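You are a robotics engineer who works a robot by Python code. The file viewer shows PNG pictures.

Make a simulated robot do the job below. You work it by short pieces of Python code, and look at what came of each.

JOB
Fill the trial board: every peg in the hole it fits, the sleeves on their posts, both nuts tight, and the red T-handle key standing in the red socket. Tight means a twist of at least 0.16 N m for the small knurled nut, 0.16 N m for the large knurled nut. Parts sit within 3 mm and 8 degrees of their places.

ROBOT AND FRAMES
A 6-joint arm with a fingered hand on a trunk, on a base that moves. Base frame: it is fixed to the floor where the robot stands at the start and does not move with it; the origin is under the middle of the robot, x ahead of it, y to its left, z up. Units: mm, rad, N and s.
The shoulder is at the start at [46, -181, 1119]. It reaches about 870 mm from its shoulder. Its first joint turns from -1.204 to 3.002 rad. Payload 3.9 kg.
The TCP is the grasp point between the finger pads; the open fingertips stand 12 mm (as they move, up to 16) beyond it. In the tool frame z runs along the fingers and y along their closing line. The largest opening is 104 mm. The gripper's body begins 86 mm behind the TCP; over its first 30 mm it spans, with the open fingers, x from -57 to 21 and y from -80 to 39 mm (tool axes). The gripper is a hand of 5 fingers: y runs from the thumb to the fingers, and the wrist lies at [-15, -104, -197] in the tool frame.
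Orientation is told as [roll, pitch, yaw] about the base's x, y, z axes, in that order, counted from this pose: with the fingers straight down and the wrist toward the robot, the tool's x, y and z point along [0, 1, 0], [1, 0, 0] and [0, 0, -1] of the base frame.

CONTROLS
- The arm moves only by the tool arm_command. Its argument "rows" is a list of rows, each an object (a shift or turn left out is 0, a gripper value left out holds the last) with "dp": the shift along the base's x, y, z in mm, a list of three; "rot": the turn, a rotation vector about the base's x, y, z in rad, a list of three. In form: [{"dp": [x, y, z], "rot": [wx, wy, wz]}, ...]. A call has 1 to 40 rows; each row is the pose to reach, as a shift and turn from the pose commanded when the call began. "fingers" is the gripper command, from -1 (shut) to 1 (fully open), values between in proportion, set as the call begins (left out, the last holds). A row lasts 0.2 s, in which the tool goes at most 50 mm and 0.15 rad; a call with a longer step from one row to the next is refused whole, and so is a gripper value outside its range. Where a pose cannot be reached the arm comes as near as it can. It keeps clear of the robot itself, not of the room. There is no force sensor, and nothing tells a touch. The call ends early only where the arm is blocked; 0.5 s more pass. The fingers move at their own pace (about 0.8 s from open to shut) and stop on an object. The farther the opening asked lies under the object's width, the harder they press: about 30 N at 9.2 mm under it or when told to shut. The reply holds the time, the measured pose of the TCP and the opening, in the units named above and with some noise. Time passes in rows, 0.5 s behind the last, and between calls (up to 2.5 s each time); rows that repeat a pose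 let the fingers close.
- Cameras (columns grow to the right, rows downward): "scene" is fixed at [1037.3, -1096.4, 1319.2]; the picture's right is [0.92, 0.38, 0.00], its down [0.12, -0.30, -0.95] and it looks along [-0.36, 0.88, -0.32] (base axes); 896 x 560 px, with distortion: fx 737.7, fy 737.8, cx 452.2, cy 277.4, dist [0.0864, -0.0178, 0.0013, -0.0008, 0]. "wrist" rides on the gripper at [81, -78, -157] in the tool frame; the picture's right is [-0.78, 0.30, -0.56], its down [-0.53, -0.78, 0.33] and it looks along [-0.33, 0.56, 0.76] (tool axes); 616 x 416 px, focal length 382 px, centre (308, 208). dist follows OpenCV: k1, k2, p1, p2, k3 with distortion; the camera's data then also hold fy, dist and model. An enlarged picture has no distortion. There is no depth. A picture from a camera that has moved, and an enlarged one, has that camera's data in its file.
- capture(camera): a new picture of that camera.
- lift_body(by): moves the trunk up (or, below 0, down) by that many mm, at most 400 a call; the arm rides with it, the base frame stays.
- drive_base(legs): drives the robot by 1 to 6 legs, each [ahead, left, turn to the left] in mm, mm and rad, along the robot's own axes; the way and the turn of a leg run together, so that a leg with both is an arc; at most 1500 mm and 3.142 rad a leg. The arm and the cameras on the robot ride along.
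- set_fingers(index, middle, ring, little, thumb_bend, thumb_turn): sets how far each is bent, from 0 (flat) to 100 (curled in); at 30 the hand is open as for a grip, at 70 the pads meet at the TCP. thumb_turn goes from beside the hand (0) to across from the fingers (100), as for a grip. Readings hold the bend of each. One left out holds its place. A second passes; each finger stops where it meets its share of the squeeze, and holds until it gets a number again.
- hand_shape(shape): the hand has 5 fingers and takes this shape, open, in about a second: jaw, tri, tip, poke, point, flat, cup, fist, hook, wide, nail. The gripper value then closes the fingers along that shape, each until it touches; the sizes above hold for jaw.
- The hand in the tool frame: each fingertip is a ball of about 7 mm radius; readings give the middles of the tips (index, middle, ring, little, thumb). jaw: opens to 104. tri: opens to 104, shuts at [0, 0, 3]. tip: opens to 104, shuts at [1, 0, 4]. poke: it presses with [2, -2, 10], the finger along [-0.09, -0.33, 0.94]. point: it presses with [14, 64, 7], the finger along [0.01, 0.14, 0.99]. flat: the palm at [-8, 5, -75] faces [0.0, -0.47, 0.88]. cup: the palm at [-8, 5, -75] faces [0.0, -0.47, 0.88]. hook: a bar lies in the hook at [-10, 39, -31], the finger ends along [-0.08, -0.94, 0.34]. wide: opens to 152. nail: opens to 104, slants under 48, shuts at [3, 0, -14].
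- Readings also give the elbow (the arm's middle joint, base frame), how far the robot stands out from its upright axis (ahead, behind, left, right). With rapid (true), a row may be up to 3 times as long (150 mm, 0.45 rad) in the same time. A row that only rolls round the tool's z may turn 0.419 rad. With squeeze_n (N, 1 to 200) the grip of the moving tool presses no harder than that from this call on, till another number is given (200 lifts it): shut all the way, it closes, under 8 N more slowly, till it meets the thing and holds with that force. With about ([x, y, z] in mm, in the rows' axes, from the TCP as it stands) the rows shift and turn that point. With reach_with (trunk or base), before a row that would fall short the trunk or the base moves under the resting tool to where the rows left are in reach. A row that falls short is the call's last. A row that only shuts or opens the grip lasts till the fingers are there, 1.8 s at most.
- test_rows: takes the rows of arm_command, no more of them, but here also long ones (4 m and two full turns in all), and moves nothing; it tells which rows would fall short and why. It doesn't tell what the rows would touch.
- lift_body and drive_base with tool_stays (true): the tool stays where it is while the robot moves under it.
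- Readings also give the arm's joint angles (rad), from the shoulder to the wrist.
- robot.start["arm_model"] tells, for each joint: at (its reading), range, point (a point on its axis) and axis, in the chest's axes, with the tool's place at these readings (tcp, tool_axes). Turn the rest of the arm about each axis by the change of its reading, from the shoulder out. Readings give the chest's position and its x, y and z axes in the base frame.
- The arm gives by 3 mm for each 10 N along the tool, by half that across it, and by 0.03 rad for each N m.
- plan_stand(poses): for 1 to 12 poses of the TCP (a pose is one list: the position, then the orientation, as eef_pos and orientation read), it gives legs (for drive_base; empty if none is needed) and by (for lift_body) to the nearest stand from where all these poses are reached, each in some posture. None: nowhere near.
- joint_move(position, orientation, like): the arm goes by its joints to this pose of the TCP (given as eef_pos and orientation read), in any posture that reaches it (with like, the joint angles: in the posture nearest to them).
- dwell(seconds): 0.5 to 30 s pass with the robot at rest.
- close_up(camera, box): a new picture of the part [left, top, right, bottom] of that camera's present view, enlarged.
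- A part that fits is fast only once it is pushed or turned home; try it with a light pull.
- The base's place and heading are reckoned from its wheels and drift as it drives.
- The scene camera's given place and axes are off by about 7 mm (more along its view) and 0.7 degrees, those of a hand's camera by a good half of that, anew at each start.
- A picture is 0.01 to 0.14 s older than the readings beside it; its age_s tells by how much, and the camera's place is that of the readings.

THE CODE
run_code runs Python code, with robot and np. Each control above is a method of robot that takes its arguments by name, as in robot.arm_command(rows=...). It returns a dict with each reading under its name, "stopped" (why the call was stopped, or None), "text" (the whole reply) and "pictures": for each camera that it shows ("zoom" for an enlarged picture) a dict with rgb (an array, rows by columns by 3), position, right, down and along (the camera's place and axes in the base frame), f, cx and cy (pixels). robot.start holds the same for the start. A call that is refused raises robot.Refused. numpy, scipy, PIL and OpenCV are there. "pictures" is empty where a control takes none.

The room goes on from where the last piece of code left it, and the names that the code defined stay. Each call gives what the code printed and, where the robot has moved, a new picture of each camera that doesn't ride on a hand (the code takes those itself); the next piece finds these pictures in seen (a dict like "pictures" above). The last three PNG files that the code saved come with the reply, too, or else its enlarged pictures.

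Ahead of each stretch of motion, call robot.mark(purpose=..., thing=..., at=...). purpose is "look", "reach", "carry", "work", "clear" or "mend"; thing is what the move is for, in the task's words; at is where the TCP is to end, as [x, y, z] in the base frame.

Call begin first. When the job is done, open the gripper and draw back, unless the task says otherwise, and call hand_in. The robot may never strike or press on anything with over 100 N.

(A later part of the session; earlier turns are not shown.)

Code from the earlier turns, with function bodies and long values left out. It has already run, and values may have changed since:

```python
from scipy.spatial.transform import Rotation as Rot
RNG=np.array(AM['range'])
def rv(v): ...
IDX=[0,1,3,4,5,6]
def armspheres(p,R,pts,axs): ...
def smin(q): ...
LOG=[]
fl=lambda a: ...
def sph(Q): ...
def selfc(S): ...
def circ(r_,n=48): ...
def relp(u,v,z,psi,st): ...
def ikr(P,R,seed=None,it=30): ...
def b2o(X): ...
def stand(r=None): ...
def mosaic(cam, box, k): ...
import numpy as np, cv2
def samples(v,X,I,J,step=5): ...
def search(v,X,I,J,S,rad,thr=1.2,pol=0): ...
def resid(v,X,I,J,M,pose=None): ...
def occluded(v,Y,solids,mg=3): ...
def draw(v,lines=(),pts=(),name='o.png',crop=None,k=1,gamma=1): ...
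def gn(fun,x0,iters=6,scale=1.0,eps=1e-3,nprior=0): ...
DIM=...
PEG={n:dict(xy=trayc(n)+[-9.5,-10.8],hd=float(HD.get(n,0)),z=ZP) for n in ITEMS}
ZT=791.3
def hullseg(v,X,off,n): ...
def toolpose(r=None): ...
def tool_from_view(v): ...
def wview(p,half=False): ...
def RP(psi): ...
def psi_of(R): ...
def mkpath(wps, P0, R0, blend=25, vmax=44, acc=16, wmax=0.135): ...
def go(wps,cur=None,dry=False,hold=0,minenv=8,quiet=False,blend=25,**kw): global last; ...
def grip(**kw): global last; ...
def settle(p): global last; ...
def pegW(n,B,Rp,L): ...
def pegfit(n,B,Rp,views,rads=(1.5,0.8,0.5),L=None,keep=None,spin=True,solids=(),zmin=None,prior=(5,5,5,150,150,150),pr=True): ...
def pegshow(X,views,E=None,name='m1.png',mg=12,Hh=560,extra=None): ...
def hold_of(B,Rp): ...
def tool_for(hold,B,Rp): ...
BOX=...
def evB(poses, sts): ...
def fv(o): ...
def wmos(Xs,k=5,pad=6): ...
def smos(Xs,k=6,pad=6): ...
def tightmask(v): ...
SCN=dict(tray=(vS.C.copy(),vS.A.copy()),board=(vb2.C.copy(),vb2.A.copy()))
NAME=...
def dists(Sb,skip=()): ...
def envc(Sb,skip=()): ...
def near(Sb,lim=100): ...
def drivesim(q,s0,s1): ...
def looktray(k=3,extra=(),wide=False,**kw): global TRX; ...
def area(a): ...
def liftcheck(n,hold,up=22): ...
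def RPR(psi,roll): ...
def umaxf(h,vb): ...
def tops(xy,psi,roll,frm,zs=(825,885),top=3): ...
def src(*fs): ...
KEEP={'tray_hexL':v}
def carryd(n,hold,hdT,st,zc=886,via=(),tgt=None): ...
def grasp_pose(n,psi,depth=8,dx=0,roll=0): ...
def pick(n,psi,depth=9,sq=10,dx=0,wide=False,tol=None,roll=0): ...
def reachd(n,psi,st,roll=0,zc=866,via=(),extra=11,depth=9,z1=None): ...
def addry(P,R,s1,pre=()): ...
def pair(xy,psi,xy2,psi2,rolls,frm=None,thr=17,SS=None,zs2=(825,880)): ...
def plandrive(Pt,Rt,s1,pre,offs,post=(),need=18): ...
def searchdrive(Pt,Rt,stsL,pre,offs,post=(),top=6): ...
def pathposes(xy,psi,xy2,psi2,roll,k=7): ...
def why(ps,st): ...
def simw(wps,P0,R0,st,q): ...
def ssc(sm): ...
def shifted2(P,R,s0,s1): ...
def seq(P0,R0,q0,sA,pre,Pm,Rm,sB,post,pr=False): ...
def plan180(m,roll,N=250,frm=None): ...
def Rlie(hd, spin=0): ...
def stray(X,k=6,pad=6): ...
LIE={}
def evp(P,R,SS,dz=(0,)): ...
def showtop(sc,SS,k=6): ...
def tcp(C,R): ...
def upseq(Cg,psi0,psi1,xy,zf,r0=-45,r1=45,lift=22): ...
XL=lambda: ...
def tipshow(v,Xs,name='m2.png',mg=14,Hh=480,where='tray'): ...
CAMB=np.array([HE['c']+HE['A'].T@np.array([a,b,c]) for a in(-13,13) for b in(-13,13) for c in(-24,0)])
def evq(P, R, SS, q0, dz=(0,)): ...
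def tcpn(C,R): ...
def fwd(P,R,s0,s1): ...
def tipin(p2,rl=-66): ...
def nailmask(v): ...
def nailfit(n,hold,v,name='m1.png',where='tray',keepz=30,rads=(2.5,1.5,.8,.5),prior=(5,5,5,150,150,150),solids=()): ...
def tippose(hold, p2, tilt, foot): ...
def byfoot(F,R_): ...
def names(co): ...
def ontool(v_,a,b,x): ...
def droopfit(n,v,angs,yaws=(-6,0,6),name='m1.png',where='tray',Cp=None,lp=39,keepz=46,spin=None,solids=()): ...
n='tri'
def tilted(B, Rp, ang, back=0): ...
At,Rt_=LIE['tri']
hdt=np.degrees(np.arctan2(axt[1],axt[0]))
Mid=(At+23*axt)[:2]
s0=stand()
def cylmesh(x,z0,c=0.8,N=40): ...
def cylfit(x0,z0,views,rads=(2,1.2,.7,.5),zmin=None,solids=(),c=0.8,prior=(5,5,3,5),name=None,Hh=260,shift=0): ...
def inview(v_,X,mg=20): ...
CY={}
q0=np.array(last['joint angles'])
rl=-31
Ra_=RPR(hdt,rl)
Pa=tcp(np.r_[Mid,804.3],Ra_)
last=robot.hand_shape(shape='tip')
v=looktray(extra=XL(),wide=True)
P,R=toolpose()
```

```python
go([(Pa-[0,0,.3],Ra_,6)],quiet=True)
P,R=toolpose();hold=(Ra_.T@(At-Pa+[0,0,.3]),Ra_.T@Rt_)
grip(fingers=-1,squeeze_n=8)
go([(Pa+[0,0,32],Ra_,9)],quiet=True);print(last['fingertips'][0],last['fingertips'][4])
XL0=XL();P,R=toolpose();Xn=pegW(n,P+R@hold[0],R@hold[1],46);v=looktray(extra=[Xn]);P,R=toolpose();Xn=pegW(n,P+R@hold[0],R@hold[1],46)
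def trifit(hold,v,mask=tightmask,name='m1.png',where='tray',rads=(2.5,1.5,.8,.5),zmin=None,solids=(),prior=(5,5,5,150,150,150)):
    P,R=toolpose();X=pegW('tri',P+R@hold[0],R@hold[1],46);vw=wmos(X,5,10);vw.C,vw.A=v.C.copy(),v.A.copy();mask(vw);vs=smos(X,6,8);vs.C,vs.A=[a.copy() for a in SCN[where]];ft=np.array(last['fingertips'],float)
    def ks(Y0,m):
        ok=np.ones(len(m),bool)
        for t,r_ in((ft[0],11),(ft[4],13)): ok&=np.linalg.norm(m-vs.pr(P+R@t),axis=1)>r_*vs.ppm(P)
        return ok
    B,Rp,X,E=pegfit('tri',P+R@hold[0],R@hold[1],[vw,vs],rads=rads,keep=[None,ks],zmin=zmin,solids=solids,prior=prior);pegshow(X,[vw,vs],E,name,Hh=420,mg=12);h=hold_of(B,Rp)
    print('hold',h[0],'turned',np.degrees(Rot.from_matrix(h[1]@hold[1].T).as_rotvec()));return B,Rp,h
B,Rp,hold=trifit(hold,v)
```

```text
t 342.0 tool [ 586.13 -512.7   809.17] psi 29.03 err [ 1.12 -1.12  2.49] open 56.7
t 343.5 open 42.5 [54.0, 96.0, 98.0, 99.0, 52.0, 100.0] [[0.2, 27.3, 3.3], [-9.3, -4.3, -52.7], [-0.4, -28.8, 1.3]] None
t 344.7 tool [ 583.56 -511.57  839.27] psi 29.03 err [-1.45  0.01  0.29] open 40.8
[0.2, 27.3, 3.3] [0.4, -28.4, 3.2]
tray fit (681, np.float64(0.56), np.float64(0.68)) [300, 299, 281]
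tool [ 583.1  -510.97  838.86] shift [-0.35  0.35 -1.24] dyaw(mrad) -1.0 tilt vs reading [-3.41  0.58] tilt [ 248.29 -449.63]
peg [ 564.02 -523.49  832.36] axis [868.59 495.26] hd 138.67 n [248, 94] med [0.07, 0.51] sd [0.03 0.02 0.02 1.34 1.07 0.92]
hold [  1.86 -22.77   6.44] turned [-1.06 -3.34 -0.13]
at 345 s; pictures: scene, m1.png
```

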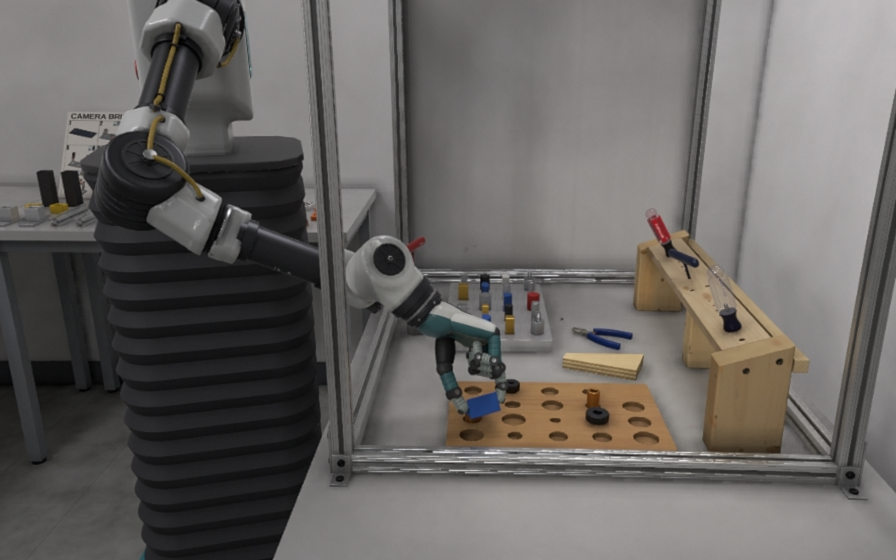

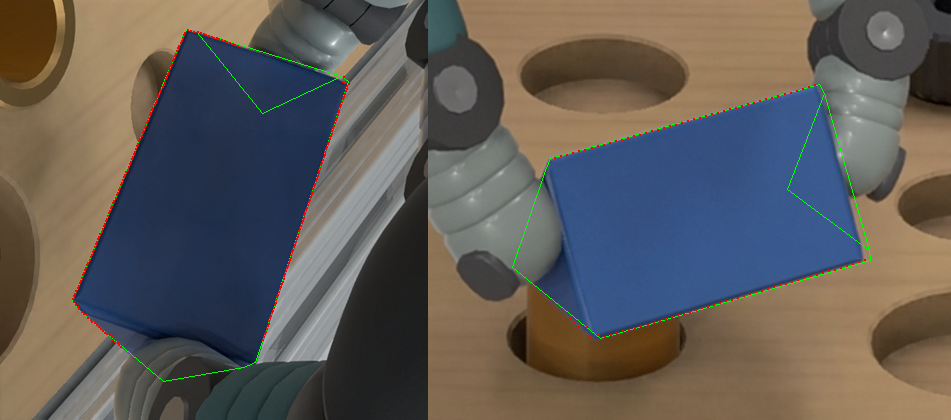

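```python
del LIE['tri']
Bt=np.r_[521.6,-412.5,ZT+7.5];Rq=Rlie(0);Tq=tool_for(hold,Bt,Rq);print(Tq[0],psi_of(Tq[1]))
go([(Tq[0]+[0,0,32],Tq[1]),(Tq[0]+[0,0,6],Tq[1],12)],hold=1)
P,R=toolpose();Xn=pegW(n,P+R@hold[0],R@hold[1],46);v=looktray(extra=[Xn])
B,Rp,hold=trifit(hold,v);print(B-Bt,Rp[:,0]);TE=np.array([[536.6,-450,ZT],[536.6,-375,ZT]])
draw(v,[(v.pr(TE),'red')],name='m2.png',k=.55);
```

```text
[ 544.49 -411.37  807.15] -0.6332480429526621
8 rows {'err': np.float64(0.0), 'env': 39, 'near': {'postR': (39, 6)}, 'bellows': 65, 'smin': 48, 'lim': np.float64(0.69), 'q': array([-0.28,  0.43,  0.  ,  1.71, -0.29, -0.99,  0.42])} every row is in reach
t 346.5 tool [ 543.69 -410.68  813.62] psi -0.6 err [-0.8   0.69  0.47] open 40.8
tray fit (356, np.float64(0.36), np.float64(0.83)) [204, 187, 185]
tool [ 542.46 -410.66  814.2 ] shift [-1.55 -0.07  2.43] dyaw(mrad) 0.5 tilt vs reading [-3.5   3.35] tilt [ -24.68 -472.9 ]
peg [ 519.63 -412.12  807.55] axis [999.97   2.49] hd -78.65 n [248, 96] med [0.33, 0.33] sd [0.02 0.04 0.02 1.88 0.73 0.96]
hold [  1.86 -22.67   7.05] turned [ 0.15  2.01 -0.16]
[-1.97  0.38  6.59] [ 0.01 -0.04  1.  ]
at 347 s; pictures: scene, m1.png, m2.png
```

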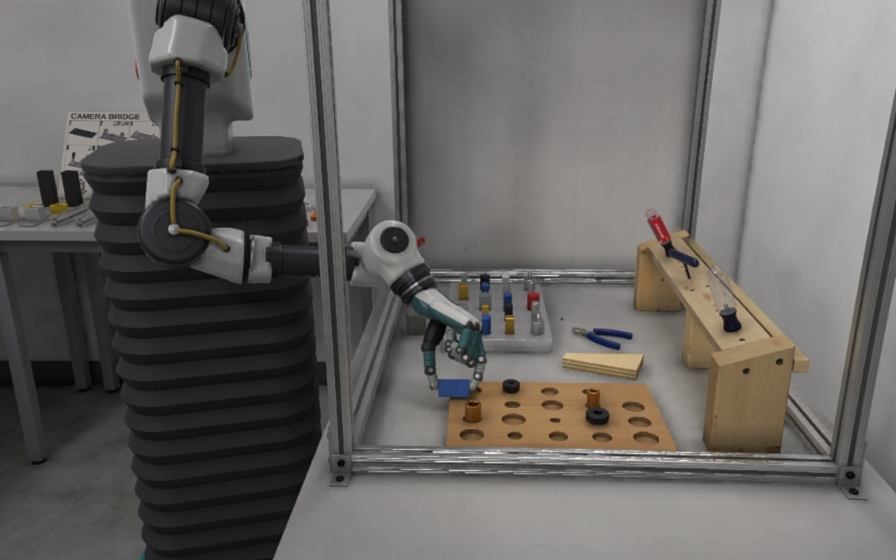

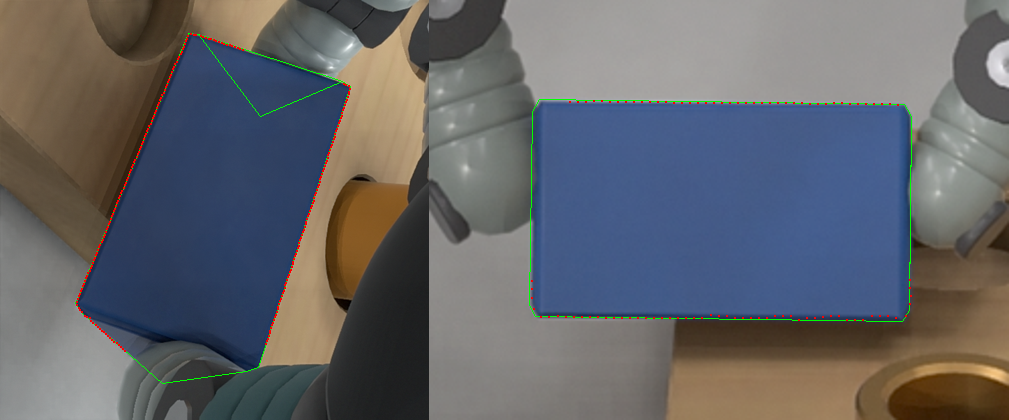

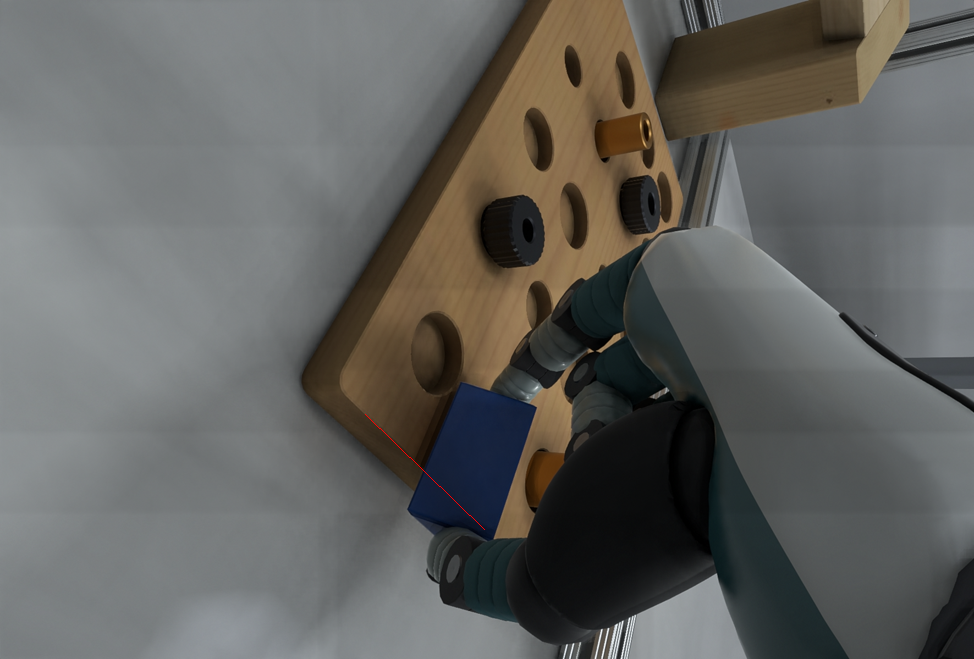

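```python
Tq=tool_for(hold,Bt+[0,0,-.1],Rq);go([Tq+(3.5,)],quiet=True)
grip(fingers=fv(58));LIE['tri']=(Bt.copy(),Rq.copy())
P,R=toolpose();R1=RP(-90);GT=np.array([Bt[0]+6,Bt[1]]);P1=tcpn(np.r_[GT,ZT+5.5],R1)
robot.mark(purpose='mend',thing=NAME[n],at=fl(b2o(P1)))
go([(P+[0,0,30],R,16),(P1+[0,0,58],R1)],fingers=fv(62))
last=robot.hand_shape(shape='nail');LOG.append(last)
go([(P1+[0,0,30],R1,9)],fingers=fv(36),hold=7)
v=looktray(extra=XL(),wide=True);nailmask(v);vs=stray(XL()[0],6,14)
B,Rp,X,E=pegfit('tri',*LIE['tri'],[v],rads=(2.5,1.5,.8,.5),prior=(5,5,.1,5,5,150));LIE['tri']=(B,Rp)
tipshow(v,[X],mg=22);P,R=toolpose();print(R.T@(P-P1),last['fingertips'][0],last['fingertips'][4])
```

```text
t 347.7 tool [ 545.7  -411.51  808.16] psi -0.8 err [ 1.32 -0.65  0.54] open 40.8
t 349.0 open 59.3 [47.0, 94.0, 96.0, 97.0, 47.0, 100.0] [[0.1, 36.3, 4.0], [-8.7, -4.4, -47.3], [-0.3, -35.9, 3.6]] None
15 rows {'err': np.float64(0.0), 'env': 30, 'near': {'keyh': (30, 5)}, 'bellows': 47, 'smin': 88, 'lim': np.float64(0.24), 'q': array([-0.04,  0.38,  0.  ,  1.65, -0.25, -1.76,  1.78])} every row is in reach
t 352.4 tool [ 525.5  -413.09  843.66] psi -90.24 err [0.6  0.41 1.1 ] open 63.1
11 rows {'err': np.float64(0.0), 'env': 45, 'near': {}, 'bellows': 47, 'smin': 92, 'lim': np.float64(0.26), 'q': array([-0.04,  0.35,  0.  ,  1.56, -0.28, -1.68,  1.8 ])} every row is in reach
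t 355.7 tool [ 523.47 -414.97  814.76] psi -90.18 err [-1.43 -1.47  0.2 ] open 35.5
tray fit (511, np.float64(0.5), np.float64(0.68)) [255, 255, 253, 252, 252, 248, 136, 87, 65]
tool [ 524.24 -412.41  812.87] shift [ 1.06  2.18 -2.51] dyaw(mrad) 3.1 tilt vs reading [2.54 2.51] tilt [-1.62  0.04]
peg [ 522.22 -412.47  800.6 ] axis [999.96  -7.72] hd -66.94 n [201] med [0.19] sd [0.03 0.03 0.07 1.88 2.83 1.37]
tips [array([ 526.7, -436.7,  827.1]), array([ 526.9, -386.5,  827.7])]
[ -0.63  -1.01 -28.32] [2.5, 24.3, -14.2] [2.6, -25.9, -14.9]
at 356 s; pictures: scene, m2.png
```

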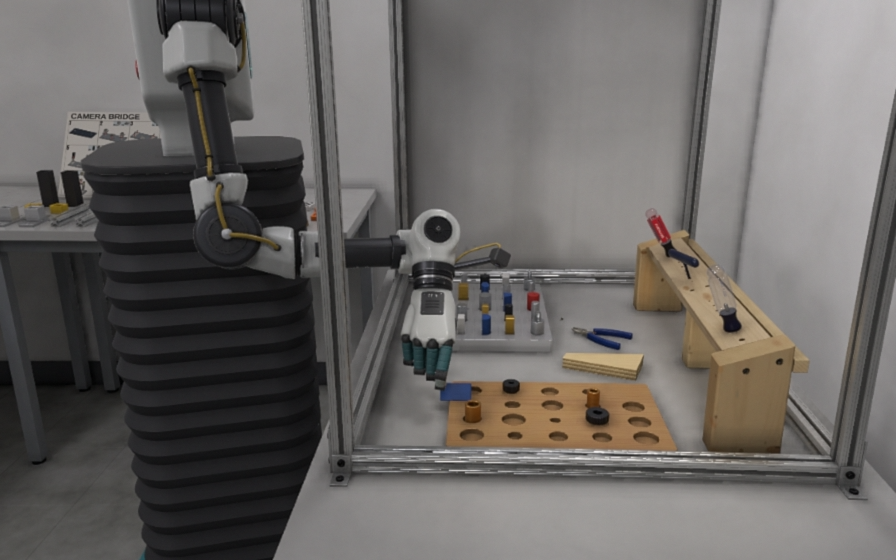

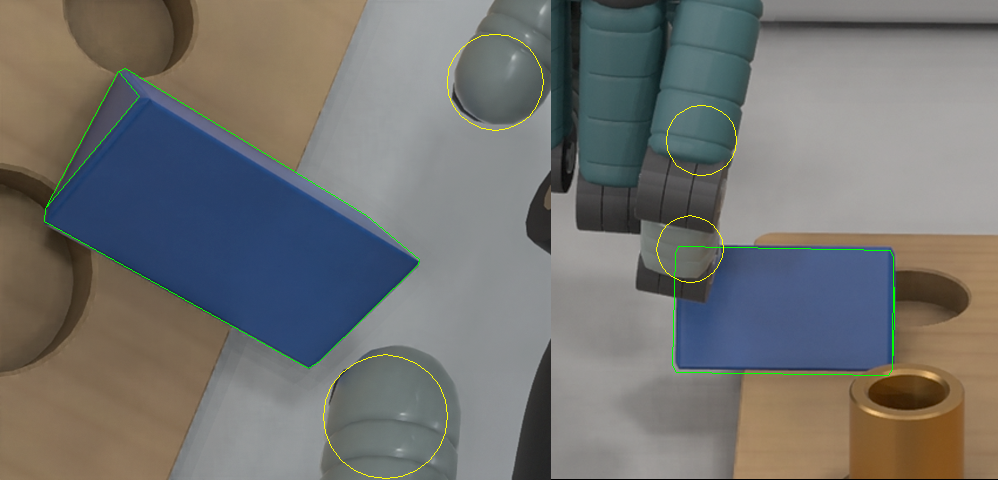

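```python
R1=RPR(-90.3,3);GT=np.array([527.4,-412.5]);P1=tcpn(np.r_[GT,ZT+4.9],R1)
go([(P1+[0,0,12],R1,10),(P1,R1,5)],quiet=True,blend=3)
v=looktray(extra=XL());P,R=toolpose();e=R.T@(P-P1);print('error',e);tipshow(v,[XL()[0]],'m1.png',mg=14)
assert abs(e[2])<1.2 and abs(e[0])<1.5
hold=hold_of(*LIE['tri']);grip(fingers=-1,squeeze_n=5)
v=looktray(extra=XL());tipshow(v,[XL()[0]],mg=14);
```

```text
t 357.1 tool [ 526.77 -411.73  784.05] psi -90.06 err [1.31 1.76 0.21] open 35.5
tray fit (481, np.float64(0.53), np.float64(0.68)) [230, 230, 223]
tool [ 525.94 -413.19  784.43] shift [ 0.12 -0.06  0.08] dyaw(mrad) -0.1 tilt vs reading [2.95 0.65] tilt [51.15  7.26]
error [ 0.51 -0.31 -0.56]
tips [array([ 527.7, -437.5,  798.6]), array([ 527.8, -387.4,  799.6])]
t 359.0 open 16.3 [74.0, 96.0, 98.0, 99.0, 50.0, 100.0] [[4.2, 11.6, -13.0], [-9.3, -3.9, -51.6], [2.6, -21.1, -14.1]] None
tray fit (473, np.float64(0.55), np.float64(0.67)) [224, 224, 214]
tool [ 525.44 -413.39  784.55] shift [-0.02 -0.02 -0.02] dyaw(mrad) 0.3 tilt vs reading [3.2  0.23] tilt [51.17  7.27]
tips [array([ 529. , -425. ,  797.7]), array([ 527.3, -392.3,  798.9])]
at 359 s; pictures: scene, m1.png, m2.png
```

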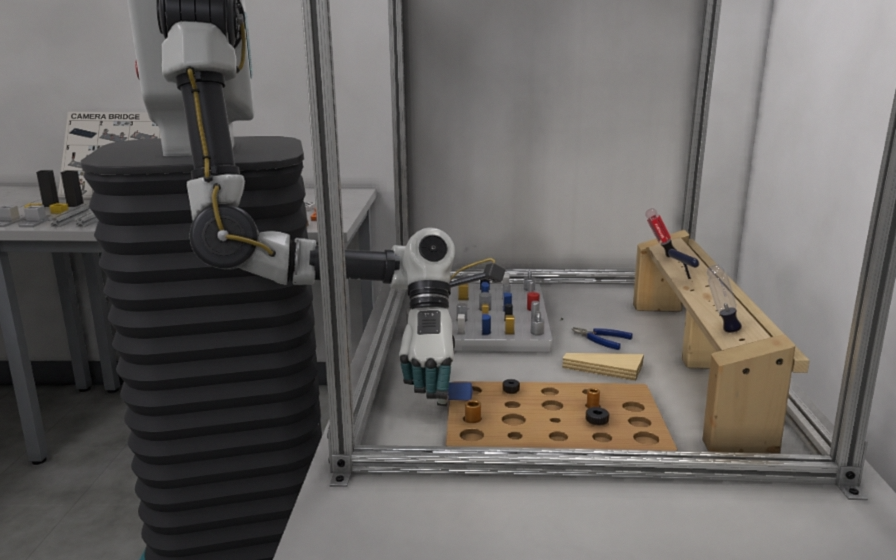

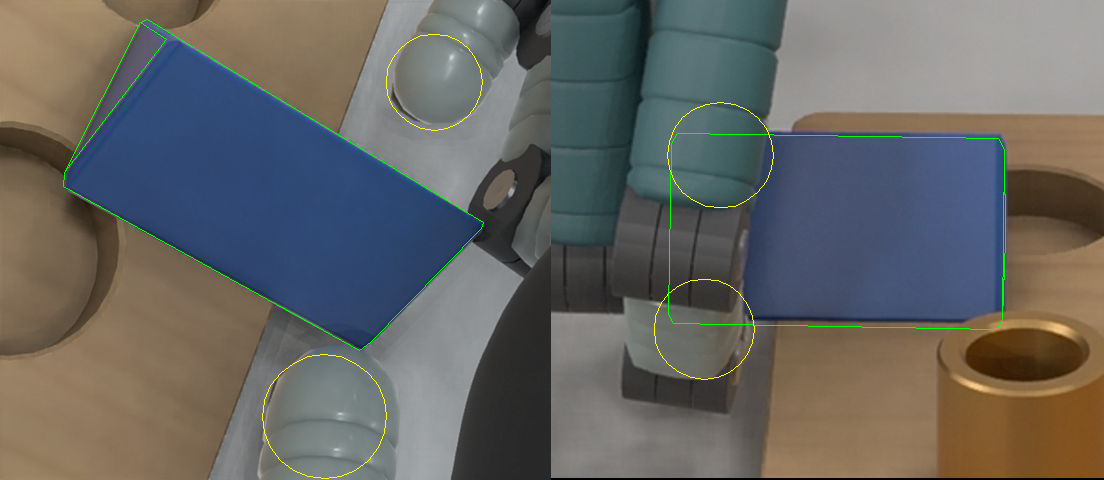

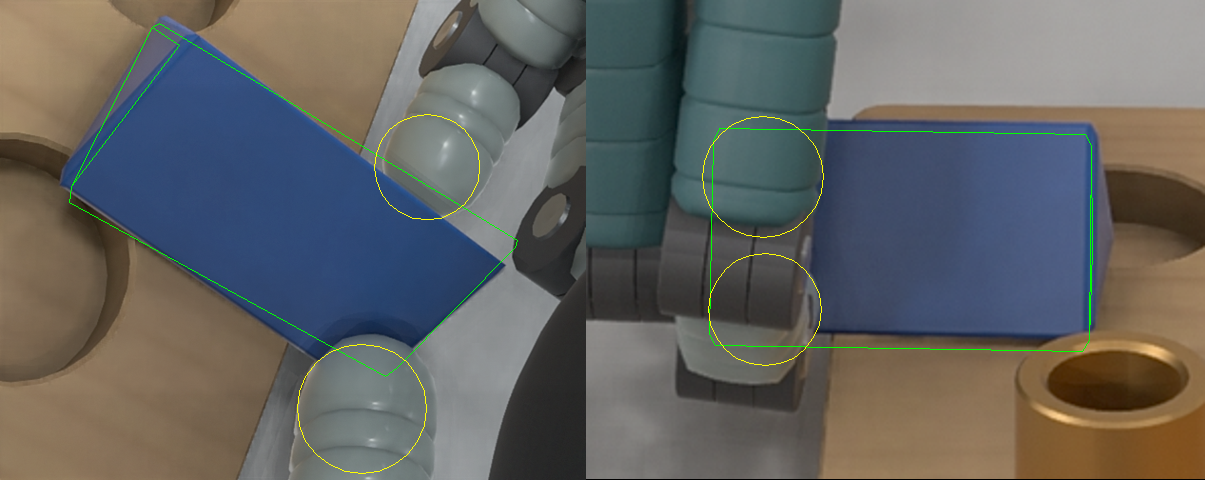

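```python
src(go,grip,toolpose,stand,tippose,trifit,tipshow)
print(toolpose(), stand())
```

```text
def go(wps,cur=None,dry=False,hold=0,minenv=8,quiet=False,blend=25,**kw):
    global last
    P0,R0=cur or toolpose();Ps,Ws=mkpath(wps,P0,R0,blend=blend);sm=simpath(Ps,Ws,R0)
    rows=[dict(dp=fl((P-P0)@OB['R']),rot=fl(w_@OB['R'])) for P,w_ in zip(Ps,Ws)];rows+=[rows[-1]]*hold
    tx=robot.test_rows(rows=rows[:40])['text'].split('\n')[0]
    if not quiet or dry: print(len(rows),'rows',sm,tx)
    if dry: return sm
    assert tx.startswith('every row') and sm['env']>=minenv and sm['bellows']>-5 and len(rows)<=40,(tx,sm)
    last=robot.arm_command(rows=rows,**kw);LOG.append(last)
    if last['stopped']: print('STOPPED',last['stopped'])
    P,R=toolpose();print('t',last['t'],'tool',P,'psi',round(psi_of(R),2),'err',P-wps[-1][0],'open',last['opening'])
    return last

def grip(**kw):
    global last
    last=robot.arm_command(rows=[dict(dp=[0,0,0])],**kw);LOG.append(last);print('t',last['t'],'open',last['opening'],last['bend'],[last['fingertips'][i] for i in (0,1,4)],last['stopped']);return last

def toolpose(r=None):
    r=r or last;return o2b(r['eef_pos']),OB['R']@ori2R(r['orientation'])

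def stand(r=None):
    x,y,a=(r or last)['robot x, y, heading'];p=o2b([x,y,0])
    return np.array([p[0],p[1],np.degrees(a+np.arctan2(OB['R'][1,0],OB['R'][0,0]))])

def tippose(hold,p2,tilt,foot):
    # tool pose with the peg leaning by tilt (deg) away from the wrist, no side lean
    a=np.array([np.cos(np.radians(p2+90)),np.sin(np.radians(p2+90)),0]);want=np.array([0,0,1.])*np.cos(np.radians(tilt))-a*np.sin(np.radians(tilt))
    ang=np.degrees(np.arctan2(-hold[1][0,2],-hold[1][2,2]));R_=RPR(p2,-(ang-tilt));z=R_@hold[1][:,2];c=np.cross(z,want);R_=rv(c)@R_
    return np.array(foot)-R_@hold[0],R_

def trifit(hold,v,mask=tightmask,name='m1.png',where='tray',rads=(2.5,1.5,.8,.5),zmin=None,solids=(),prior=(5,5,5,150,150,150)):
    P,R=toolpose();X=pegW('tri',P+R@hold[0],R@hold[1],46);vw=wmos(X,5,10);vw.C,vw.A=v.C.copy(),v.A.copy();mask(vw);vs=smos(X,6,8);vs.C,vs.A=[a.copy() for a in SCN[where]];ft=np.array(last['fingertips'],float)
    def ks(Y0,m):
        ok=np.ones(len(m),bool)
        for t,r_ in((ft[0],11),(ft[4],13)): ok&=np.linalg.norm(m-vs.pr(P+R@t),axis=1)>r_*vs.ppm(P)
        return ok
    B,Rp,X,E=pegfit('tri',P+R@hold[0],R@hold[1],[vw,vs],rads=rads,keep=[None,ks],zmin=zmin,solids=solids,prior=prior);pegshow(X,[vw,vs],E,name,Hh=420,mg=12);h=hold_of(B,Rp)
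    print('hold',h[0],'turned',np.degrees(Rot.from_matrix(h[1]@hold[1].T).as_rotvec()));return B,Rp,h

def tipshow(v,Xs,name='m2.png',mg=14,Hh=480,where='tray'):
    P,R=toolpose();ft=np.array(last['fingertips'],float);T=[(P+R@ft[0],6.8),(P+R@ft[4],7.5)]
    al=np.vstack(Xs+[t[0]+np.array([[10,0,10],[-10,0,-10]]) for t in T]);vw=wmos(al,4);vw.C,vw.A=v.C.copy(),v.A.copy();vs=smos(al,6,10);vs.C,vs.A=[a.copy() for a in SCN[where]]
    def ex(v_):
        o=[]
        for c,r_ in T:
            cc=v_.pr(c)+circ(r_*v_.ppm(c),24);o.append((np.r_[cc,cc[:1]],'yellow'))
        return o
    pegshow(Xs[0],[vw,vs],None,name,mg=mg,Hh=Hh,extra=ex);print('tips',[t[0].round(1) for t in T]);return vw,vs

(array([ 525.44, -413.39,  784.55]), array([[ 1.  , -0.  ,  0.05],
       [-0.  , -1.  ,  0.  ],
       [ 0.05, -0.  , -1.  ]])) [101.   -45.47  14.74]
at 359 s; pictures: none, as the robot has not moved
```

```python
P,R=toolpose();robot.mark(purpose='mend',thing=NAME['tri'],at=fl(b2o(P+[0,0,30])))
go([(P+[0,0,28],R,8)],quiet=True);print(last['fingertips'][0],last['fingertips'][4],last['bend'])
P,R=toolpose();Xn=pegW('tri',P+R@hold[0],R@hold[1],46);v=looktray(extra=[Xn])
vw,vs=tipshow(v,[Xn],name='m2.png')
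```

```text
t 360.2 tool [ 526.42 -412.38  812.1 ] psi -90.05 err [ 0.98  1.01 -0.45] open 16.5
[4.2, 11.6, -13.0] [2.8, -21.1, -14.8] [74.0, 99.0, 100.0, 100.0, 50.0, 100.0]
tray fit (526, np.float64(0.45), np.float64(0.72)) [269, 265, 265]
tool [ 526.05 -413.6   811.62] shift [0.13 0.77 1.03] dyaw(mrad) -2.5 tilt vs reading [0.4  0.53] tilt [51.08  5.04]
tips [array([ 529.6, -425.3,  824.8]), array([ 528.1, -392.6,  826.6])]
at 360 s; pictures: scene, m2.png
```

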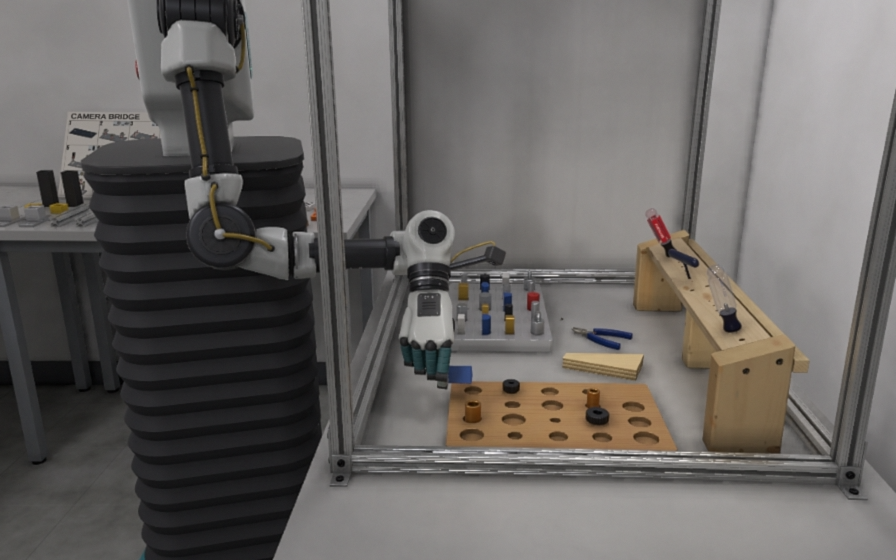

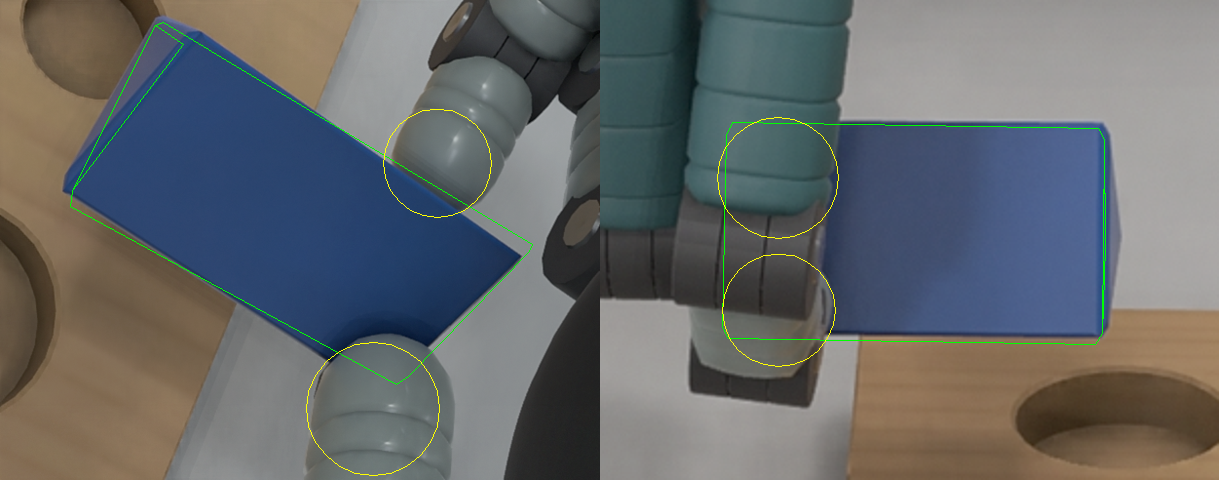

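```python
del LIE['tri']
B,Rp,h=trifit(hold,v,mask=nailmask,rads=(3.5,2.5,1.5,.8,.5))
print(B,Rp,h)
```

```text
peg [ 523.75 -410.12  827.66] axis [997.55 -58.39] hd -161.56 n [270, 83] med [0.15, 0.37] sd [0.01 0.02 0.05 0.54 1.42 0.73]
hold [ -1.47  -3.56 -16.12] turned [0.1  2.47 2.83]
[ 523.75 -410.12  827.66] [[-0.04 -0.06  1.  ]
 [-0.01 -1.   -0.06]
 [ 1.   -0.02  0.04]] (array([ -1.47,  -3.56, -16.12]), array([[ 0.01, -0.06,  1.  ],
       [ 0.01,  1.  ,  0.06],
       [-1.  ,  0.01,  0.01]]))
at 360 s; pictures: m1.png
```

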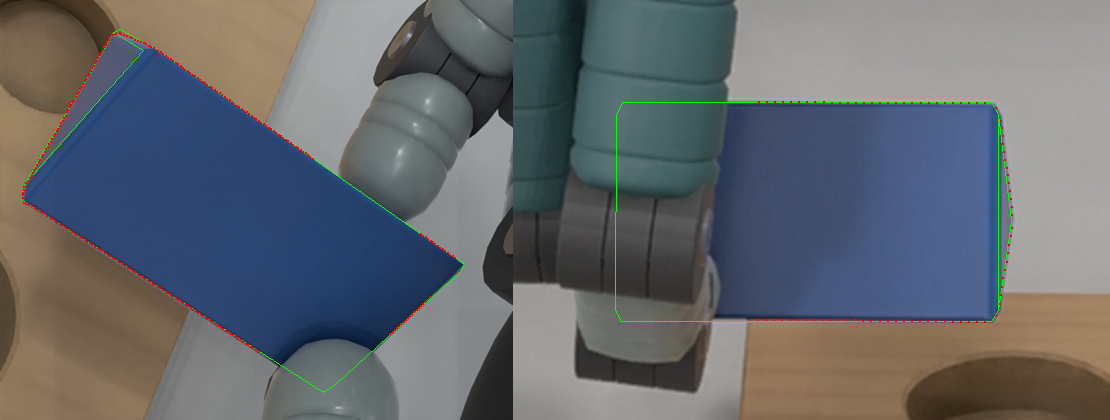

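```python
hl=h;hold=(h[0]+46*h[1][:,2],h[1]@np.diag([1,-1,-1.]));print(hold)
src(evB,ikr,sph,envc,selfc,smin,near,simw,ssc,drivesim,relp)
print(BOX,RNG,last['joint angles'],IDX)
```

```text
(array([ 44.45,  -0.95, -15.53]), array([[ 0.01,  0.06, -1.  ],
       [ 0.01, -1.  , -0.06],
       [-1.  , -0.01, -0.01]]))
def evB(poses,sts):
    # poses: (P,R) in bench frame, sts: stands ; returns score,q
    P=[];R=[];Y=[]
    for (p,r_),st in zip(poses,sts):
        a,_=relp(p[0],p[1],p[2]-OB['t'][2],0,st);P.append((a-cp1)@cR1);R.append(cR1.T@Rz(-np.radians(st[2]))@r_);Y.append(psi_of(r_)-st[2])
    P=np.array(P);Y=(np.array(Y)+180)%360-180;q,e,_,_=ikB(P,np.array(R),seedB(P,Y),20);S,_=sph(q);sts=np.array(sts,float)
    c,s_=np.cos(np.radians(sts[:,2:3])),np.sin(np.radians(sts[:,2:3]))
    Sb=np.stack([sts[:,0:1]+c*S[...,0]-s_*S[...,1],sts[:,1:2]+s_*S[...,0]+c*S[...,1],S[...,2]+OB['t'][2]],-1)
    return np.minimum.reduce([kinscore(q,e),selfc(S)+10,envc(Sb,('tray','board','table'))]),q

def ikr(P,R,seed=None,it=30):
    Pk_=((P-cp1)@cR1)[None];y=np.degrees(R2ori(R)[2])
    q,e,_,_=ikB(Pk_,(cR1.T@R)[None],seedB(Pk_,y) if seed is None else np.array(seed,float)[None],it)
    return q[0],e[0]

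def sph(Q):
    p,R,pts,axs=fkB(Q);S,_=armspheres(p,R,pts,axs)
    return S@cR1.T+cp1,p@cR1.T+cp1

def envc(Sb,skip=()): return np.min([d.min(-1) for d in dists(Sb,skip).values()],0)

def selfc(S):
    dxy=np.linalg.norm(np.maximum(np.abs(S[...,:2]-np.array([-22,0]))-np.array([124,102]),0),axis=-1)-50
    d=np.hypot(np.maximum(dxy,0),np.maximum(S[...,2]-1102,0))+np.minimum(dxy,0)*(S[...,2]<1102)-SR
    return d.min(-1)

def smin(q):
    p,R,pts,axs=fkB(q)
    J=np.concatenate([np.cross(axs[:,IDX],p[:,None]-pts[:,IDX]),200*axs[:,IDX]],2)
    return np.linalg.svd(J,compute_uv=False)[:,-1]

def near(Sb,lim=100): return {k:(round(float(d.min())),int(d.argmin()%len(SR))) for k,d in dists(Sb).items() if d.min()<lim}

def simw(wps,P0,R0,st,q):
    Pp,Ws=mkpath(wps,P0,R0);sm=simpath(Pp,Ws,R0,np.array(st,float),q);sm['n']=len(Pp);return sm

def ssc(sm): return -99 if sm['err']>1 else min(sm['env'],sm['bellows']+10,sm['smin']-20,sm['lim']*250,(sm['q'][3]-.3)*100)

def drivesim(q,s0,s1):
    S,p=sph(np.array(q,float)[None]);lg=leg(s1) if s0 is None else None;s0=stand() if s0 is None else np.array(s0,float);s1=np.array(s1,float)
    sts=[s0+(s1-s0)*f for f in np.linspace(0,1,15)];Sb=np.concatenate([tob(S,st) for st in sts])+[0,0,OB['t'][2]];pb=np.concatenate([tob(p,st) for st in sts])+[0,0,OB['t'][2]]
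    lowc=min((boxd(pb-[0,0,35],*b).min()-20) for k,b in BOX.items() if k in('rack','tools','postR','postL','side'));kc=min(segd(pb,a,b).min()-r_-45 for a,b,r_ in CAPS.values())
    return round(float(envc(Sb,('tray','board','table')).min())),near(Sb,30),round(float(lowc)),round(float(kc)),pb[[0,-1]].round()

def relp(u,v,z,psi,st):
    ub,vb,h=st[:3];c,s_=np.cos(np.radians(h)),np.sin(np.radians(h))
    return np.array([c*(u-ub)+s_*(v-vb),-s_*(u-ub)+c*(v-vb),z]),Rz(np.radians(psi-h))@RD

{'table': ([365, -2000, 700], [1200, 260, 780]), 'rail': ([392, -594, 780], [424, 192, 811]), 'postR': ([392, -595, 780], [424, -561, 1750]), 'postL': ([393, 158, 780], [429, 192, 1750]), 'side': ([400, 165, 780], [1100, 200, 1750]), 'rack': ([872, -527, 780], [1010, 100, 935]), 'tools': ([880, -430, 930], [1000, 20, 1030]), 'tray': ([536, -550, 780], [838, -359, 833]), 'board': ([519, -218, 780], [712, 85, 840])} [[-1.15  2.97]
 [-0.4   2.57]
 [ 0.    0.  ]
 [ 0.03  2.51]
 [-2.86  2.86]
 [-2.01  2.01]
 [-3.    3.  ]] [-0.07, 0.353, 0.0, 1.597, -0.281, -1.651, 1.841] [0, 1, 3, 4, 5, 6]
at 360 s; pictures: none, as the robot has not moved
```

```python
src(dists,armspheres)
SL=np.array([571.4,-477.4,817.5])
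def lowfoot(R_,hold=hold):
    X=pegW('tri',R_@hold[0],R_@hold[1],46);return X[:,2].min()-(R_@hold[0])[2]
P,R=toolpose();q0=np.array(last['joint angles'])
for tilt in (8,10):
  for p2 in range(-50,1,6):
    Pt,Rt=tippose(hold,p2,tilt,SL);dz=-lowfoot(Rt);Pt=Pt+[0,0,dz];cam=Pt+CAMB@Rt.T
    sm=simw([(P+[0,0,35],R),(Pt+[0,0,25],Rt),(Pt,Rt)],P,R,stand(),q0)
    print(tilt,p2,Pt.round(),'cam',cam[:,2].min().round(1),cam[:,:2].min(0).round(),cam[:,:2].max(0).round(),round(ssc(sm)),sm['near'],sm['n'],sm['lim'],sm['smin'])
```

```text
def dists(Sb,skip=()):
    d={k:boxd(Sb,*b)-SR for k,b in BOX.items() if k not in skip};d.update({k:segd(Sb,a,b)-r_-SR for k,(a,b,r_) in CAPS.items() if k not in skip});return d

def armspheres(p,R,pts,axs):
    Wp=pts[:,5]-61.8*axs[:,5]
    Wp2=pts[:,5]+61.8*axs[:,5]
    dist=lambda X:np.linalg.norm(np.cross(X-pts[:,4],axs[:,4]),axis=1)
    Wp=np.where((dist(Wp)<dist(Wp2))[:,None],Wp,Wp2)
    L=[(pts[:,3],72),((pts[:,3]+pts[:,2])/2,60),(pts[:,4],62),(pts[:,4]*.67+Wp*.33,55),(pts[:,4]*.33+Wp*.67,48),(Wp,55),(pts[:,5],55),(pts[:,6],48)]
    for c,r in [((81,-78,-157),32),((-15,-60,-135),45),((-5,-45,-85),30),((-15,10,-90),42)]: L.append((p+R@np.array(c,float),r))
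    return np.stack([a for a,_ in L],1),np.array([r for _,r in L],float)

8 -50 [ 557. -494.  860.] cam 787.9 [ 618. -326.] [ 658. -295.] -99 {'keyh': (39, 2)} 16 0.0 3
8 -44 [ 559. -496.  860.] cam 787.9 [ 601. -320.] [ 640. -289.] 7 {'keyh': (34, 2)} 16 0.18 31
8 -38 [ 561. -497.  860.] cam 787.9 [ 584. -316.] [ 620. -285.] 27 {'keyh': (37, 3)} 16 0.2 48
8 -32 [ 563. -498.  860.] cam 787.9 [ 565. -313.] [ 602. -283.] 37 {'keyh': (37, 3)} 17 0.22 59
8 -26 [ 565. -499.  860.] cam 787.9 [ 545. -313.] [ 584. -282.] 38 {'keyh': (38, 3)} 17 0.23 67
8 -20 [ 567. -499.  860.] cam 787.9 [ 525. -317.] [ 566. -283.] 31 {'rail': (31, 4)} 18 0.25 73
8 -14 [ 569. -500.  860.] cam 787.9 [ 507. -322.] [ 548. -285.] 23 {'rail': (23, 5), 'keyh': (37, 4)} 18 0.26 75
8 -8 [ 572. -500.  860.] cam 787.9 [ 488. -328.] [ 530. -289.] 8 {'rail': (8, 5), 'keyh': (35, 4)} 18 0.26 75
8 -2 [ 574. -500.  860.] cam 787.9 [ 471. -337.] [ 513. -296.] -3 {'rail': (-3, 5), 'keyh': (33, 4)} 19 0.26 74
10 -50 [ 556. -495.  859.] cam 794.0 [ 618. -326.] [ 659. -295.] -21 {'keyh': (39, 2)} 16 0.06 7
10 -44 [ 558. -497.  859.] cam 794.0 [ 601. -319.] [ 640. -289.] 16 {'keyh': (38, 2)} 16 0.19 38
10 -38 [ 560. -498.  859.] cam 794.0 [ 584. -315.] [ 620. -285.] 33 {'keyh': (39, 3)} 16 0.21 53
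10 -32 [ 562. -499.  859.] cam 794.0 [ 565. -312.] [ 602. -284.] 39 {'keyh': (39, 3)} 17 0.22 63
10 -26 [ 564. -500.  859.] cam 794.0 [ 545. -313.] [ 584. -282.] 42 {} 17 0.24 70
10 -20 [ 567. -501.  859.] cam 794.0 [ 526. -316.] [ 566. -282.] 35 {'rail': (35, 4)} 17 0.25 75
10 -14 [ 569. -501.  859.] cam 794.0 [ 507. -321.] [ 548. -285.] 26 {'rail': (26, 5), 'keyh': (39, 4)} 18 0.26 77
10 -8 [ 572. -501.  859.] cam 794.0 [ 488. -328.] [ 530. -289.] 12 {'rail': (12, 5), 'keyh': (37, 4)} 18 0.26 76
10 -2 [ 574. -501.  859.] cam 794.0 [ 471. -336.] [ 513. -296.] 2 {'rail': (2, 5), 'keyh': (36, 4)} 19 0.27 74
at 360 s; pictures: none, as the robot has not moved
```

```python
P,R=toolpose();Pt,Rt=tippose(hold,-29,8,SL);Pt=Pt+[0,0,-lowfoot(Rt)]
robot.mark(purpose='mend',thing=NAME['tri'],at=fl(b2o(Pt)))
wps=[(P+[0,0,35],R,25),(Pt+[0,0,30],Rt,38),(Pt+[0,0,14],Rt,12)]
Ps,Ws=mkpath(wps,P,R)
for p_,w_ in zip(Ps,Ws):
    R_=rv(w_)@R;X=pegW('tri',p_+R_@hold[0],R_@hold[1],46);print(p_.round(),X[:,2].min().round(),(p_+CAMB@R_.T)[:,2].min().round(),end=' | ')
go(wps);print(last['fingertips'][0],last['fingertips'][4])
P,R=toolpose();Xn=pegW('tri',P+R@hold[0],R@hold[1],46);Xs=cylmesh(np.array([571.4,-477.4,11.25,817.5]),793.5,.8)
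v=wview(settle(mosaic('wrist',[0,0,590,400],2)));vw,vs=tipshow(v,[Xn,Xs],name='m2.png')
al=np.vstack([P+CAMB@R.T,[[560,-300,780]]]);s2=smos(al,4,25);s2.C,s2.A=[a.copy() for a in SCN['tray']]
Cb=P+CAMB@R.T;pp=s2.pr(Cb);draw(s2,[(pp[[0,1,3,2,0,4,5,7,6,4]],'lime')],[],name='m3.png')
```

```text
[ 526. -414.  827.] 835.0 981.0 | [ 527. -416.  848.] 856.0 997.0 | [ 529. -421.  850.] 855.0 989.0 | [ 532. -426.  853.] 853.0 979.0 | [ 534. -432.  856.] 851.0 968.0 | [ 536. -437.  859.] 849.0 957.0 | [ 539. -442.  861.] 848.0 945.0 | [ 541. -448.  864.] 846.0 933.0 | [ 544. -453.  867.] 845.0 920.0 | [ 546. -458.  869.] 844.0 908.0 | [ 548. -464.  872.] 843.0 895.0 | [ 551. -469.  875.] 843.0 882.0 | [ 553. -474.  878.] 843.0 869.0 | [ 555. -480.  880.] 843.0 856.0 | [ 558. -485.  883.] 844.0 844.0 | [ 560. -490.  886.] 845.0 832.0 | [ 562. -495.  888.] 846.0 823.0 | [ 564. -498.  884.] 842.0 813.0 | [ 564. -498.  874.] 832.0 802.0 | 19 rows {'err': np.float64(0.0), 'env': 38, 'near': {'keyh': (38, 3)}, 'bellows': 35, 'smin': 69, 'lim': np.float64(0.23), 'q': array([ 0.24,  0.28,  0.  ,  0.86, -1.17, -1.42,  0.48])} every row is in reach
t 364.5 tool [ 564.91 -496.33  873.64] psi -28.31 err [ 1.2   2.06 -0.26] open 16.5
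[4.2, 11.6, -13.0] [2.8, -21.1, -14.8]
tips [array([ 580.1, -491.1,  870.6]), array([ 552.1, -474.3,  874. ])]
at 364 s; pictures: scene, m2.png, m3.png
```

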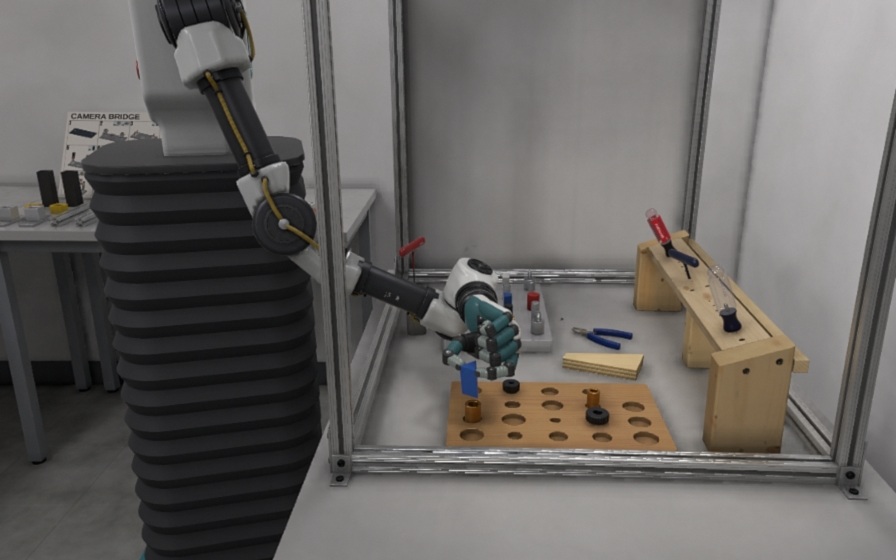

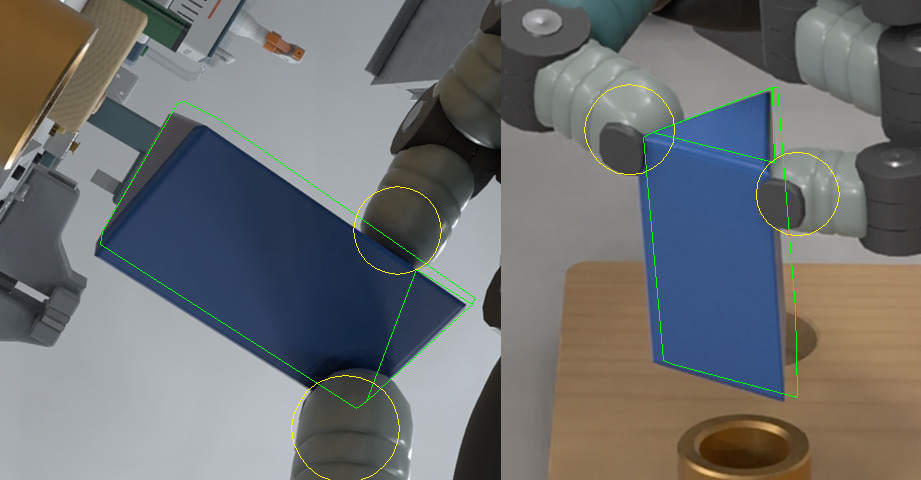

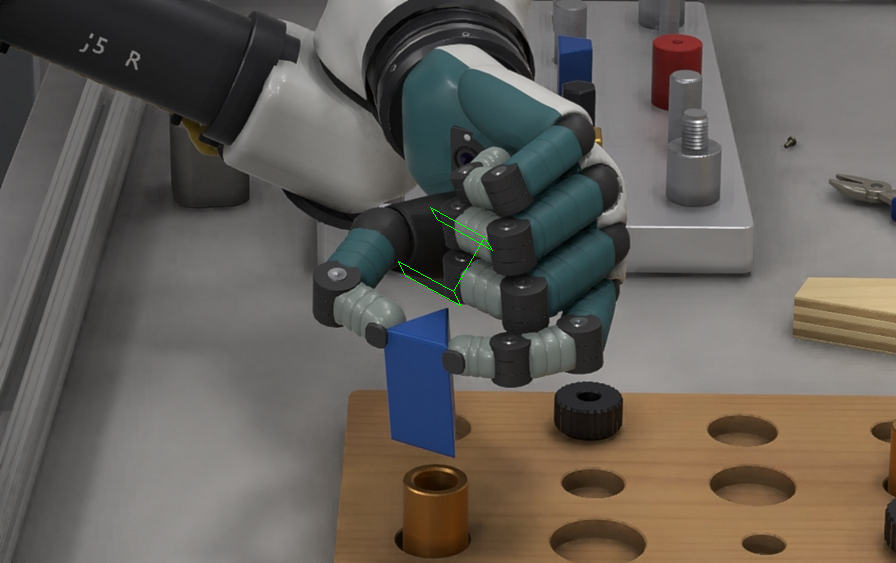

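```python
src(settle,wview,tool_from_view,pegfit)
Pv,Rv_=tool_from_view(v);print('view tool',Pv,psi_of(Rv_),'cmd',Pt+[0,0,14],np.degrees(Rot.from_matrix(Rv_@Rt.T).as_rotvec()),np.degrees(Rot.from_matrix(R@Rt.T).as_rotvec()))
B,Rp,h=trifit(hold,v,mask=nailmask,rads=(3,2,1.2,.8,.5))
Xs=cylmesh(np.array([571.4,-477.4,11.25,817.5]),793.5,.8);vw=wmos(Xs,4,10);vw.C,vw.A=v.C.copy(),v.A.copy();vs=smos(Xs,6,8);vs.C,vs.A=[a.copy() for a in SCN['tray']]
xs=cylfit([571.4,-477.4,11.25,817.5],793.5,[vw,vs],rads=(3,2,1.2,.7,.5),zmin=797,name='m2.png',Hh=400)
```

```text
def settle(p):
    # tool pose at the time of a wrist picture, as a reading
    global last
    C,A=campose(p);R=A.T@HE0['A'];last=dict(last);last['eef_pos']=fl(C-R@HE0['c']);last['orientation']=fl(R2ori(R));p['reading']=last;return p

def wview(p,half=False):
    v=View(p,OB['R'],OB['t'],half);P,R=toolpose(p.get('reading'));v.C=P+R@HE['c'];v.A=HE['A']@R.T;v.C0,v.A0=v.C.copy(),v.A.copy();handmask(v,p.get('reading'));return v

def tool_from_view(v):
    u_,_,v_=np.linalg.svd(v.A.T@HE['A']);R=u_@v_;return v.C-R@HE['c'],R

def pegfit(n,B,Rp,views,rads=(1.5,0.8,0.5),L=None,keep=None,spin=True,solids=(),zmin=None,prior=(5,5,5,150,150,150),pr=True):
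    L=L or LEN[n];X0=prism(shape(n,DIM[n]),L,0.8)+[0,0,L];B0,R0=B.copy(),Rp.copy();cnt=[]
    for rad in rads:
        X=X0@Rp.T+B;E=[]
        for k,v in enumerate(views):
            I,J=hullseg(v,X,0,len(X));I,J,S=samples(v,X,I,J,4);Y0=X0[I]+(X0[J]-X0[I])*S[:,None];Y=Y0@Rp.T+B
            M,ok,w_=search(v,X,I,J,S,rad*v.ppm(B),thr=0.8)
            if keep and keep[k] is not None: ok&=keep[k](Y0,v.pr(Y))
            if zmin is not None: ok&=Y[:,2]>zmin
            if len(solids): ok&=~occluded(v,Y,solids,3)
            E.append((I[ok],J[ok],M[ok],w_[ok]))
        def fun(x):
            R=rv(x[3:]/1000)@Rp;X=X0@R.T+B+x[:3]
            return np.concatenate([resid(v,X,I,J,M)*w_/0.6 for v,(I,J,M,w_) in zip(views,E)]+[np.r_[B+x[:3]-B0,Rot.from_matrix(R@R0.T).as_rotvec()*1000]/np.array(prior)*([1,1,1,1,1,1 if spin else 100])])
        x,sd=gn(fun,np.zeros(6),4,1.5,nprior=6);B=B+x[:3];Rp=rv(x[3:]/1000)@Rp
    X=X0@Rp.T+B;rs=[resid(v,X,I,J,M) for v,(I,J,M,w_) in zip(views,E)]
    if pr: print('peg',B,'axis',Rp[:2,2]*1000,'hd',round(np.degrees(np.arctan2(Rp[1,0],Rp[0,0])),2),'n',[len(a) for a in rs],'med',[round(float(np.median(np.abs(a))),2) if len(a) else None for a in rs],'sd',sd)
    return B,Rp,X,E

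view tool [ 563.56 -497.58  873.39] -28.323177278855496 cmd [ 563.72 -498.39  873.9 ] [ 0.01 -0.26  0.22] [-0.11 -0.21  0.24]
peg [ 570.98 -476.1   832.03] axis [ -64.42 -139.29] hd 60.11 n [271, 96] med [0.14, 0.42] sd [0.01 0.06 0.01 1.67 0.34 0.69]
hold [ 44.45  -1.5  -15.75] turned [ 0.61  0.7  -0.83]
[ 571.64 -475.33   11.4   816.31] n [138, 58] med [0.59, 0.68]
at 364 s; pictures: m1.png, m2.png
```

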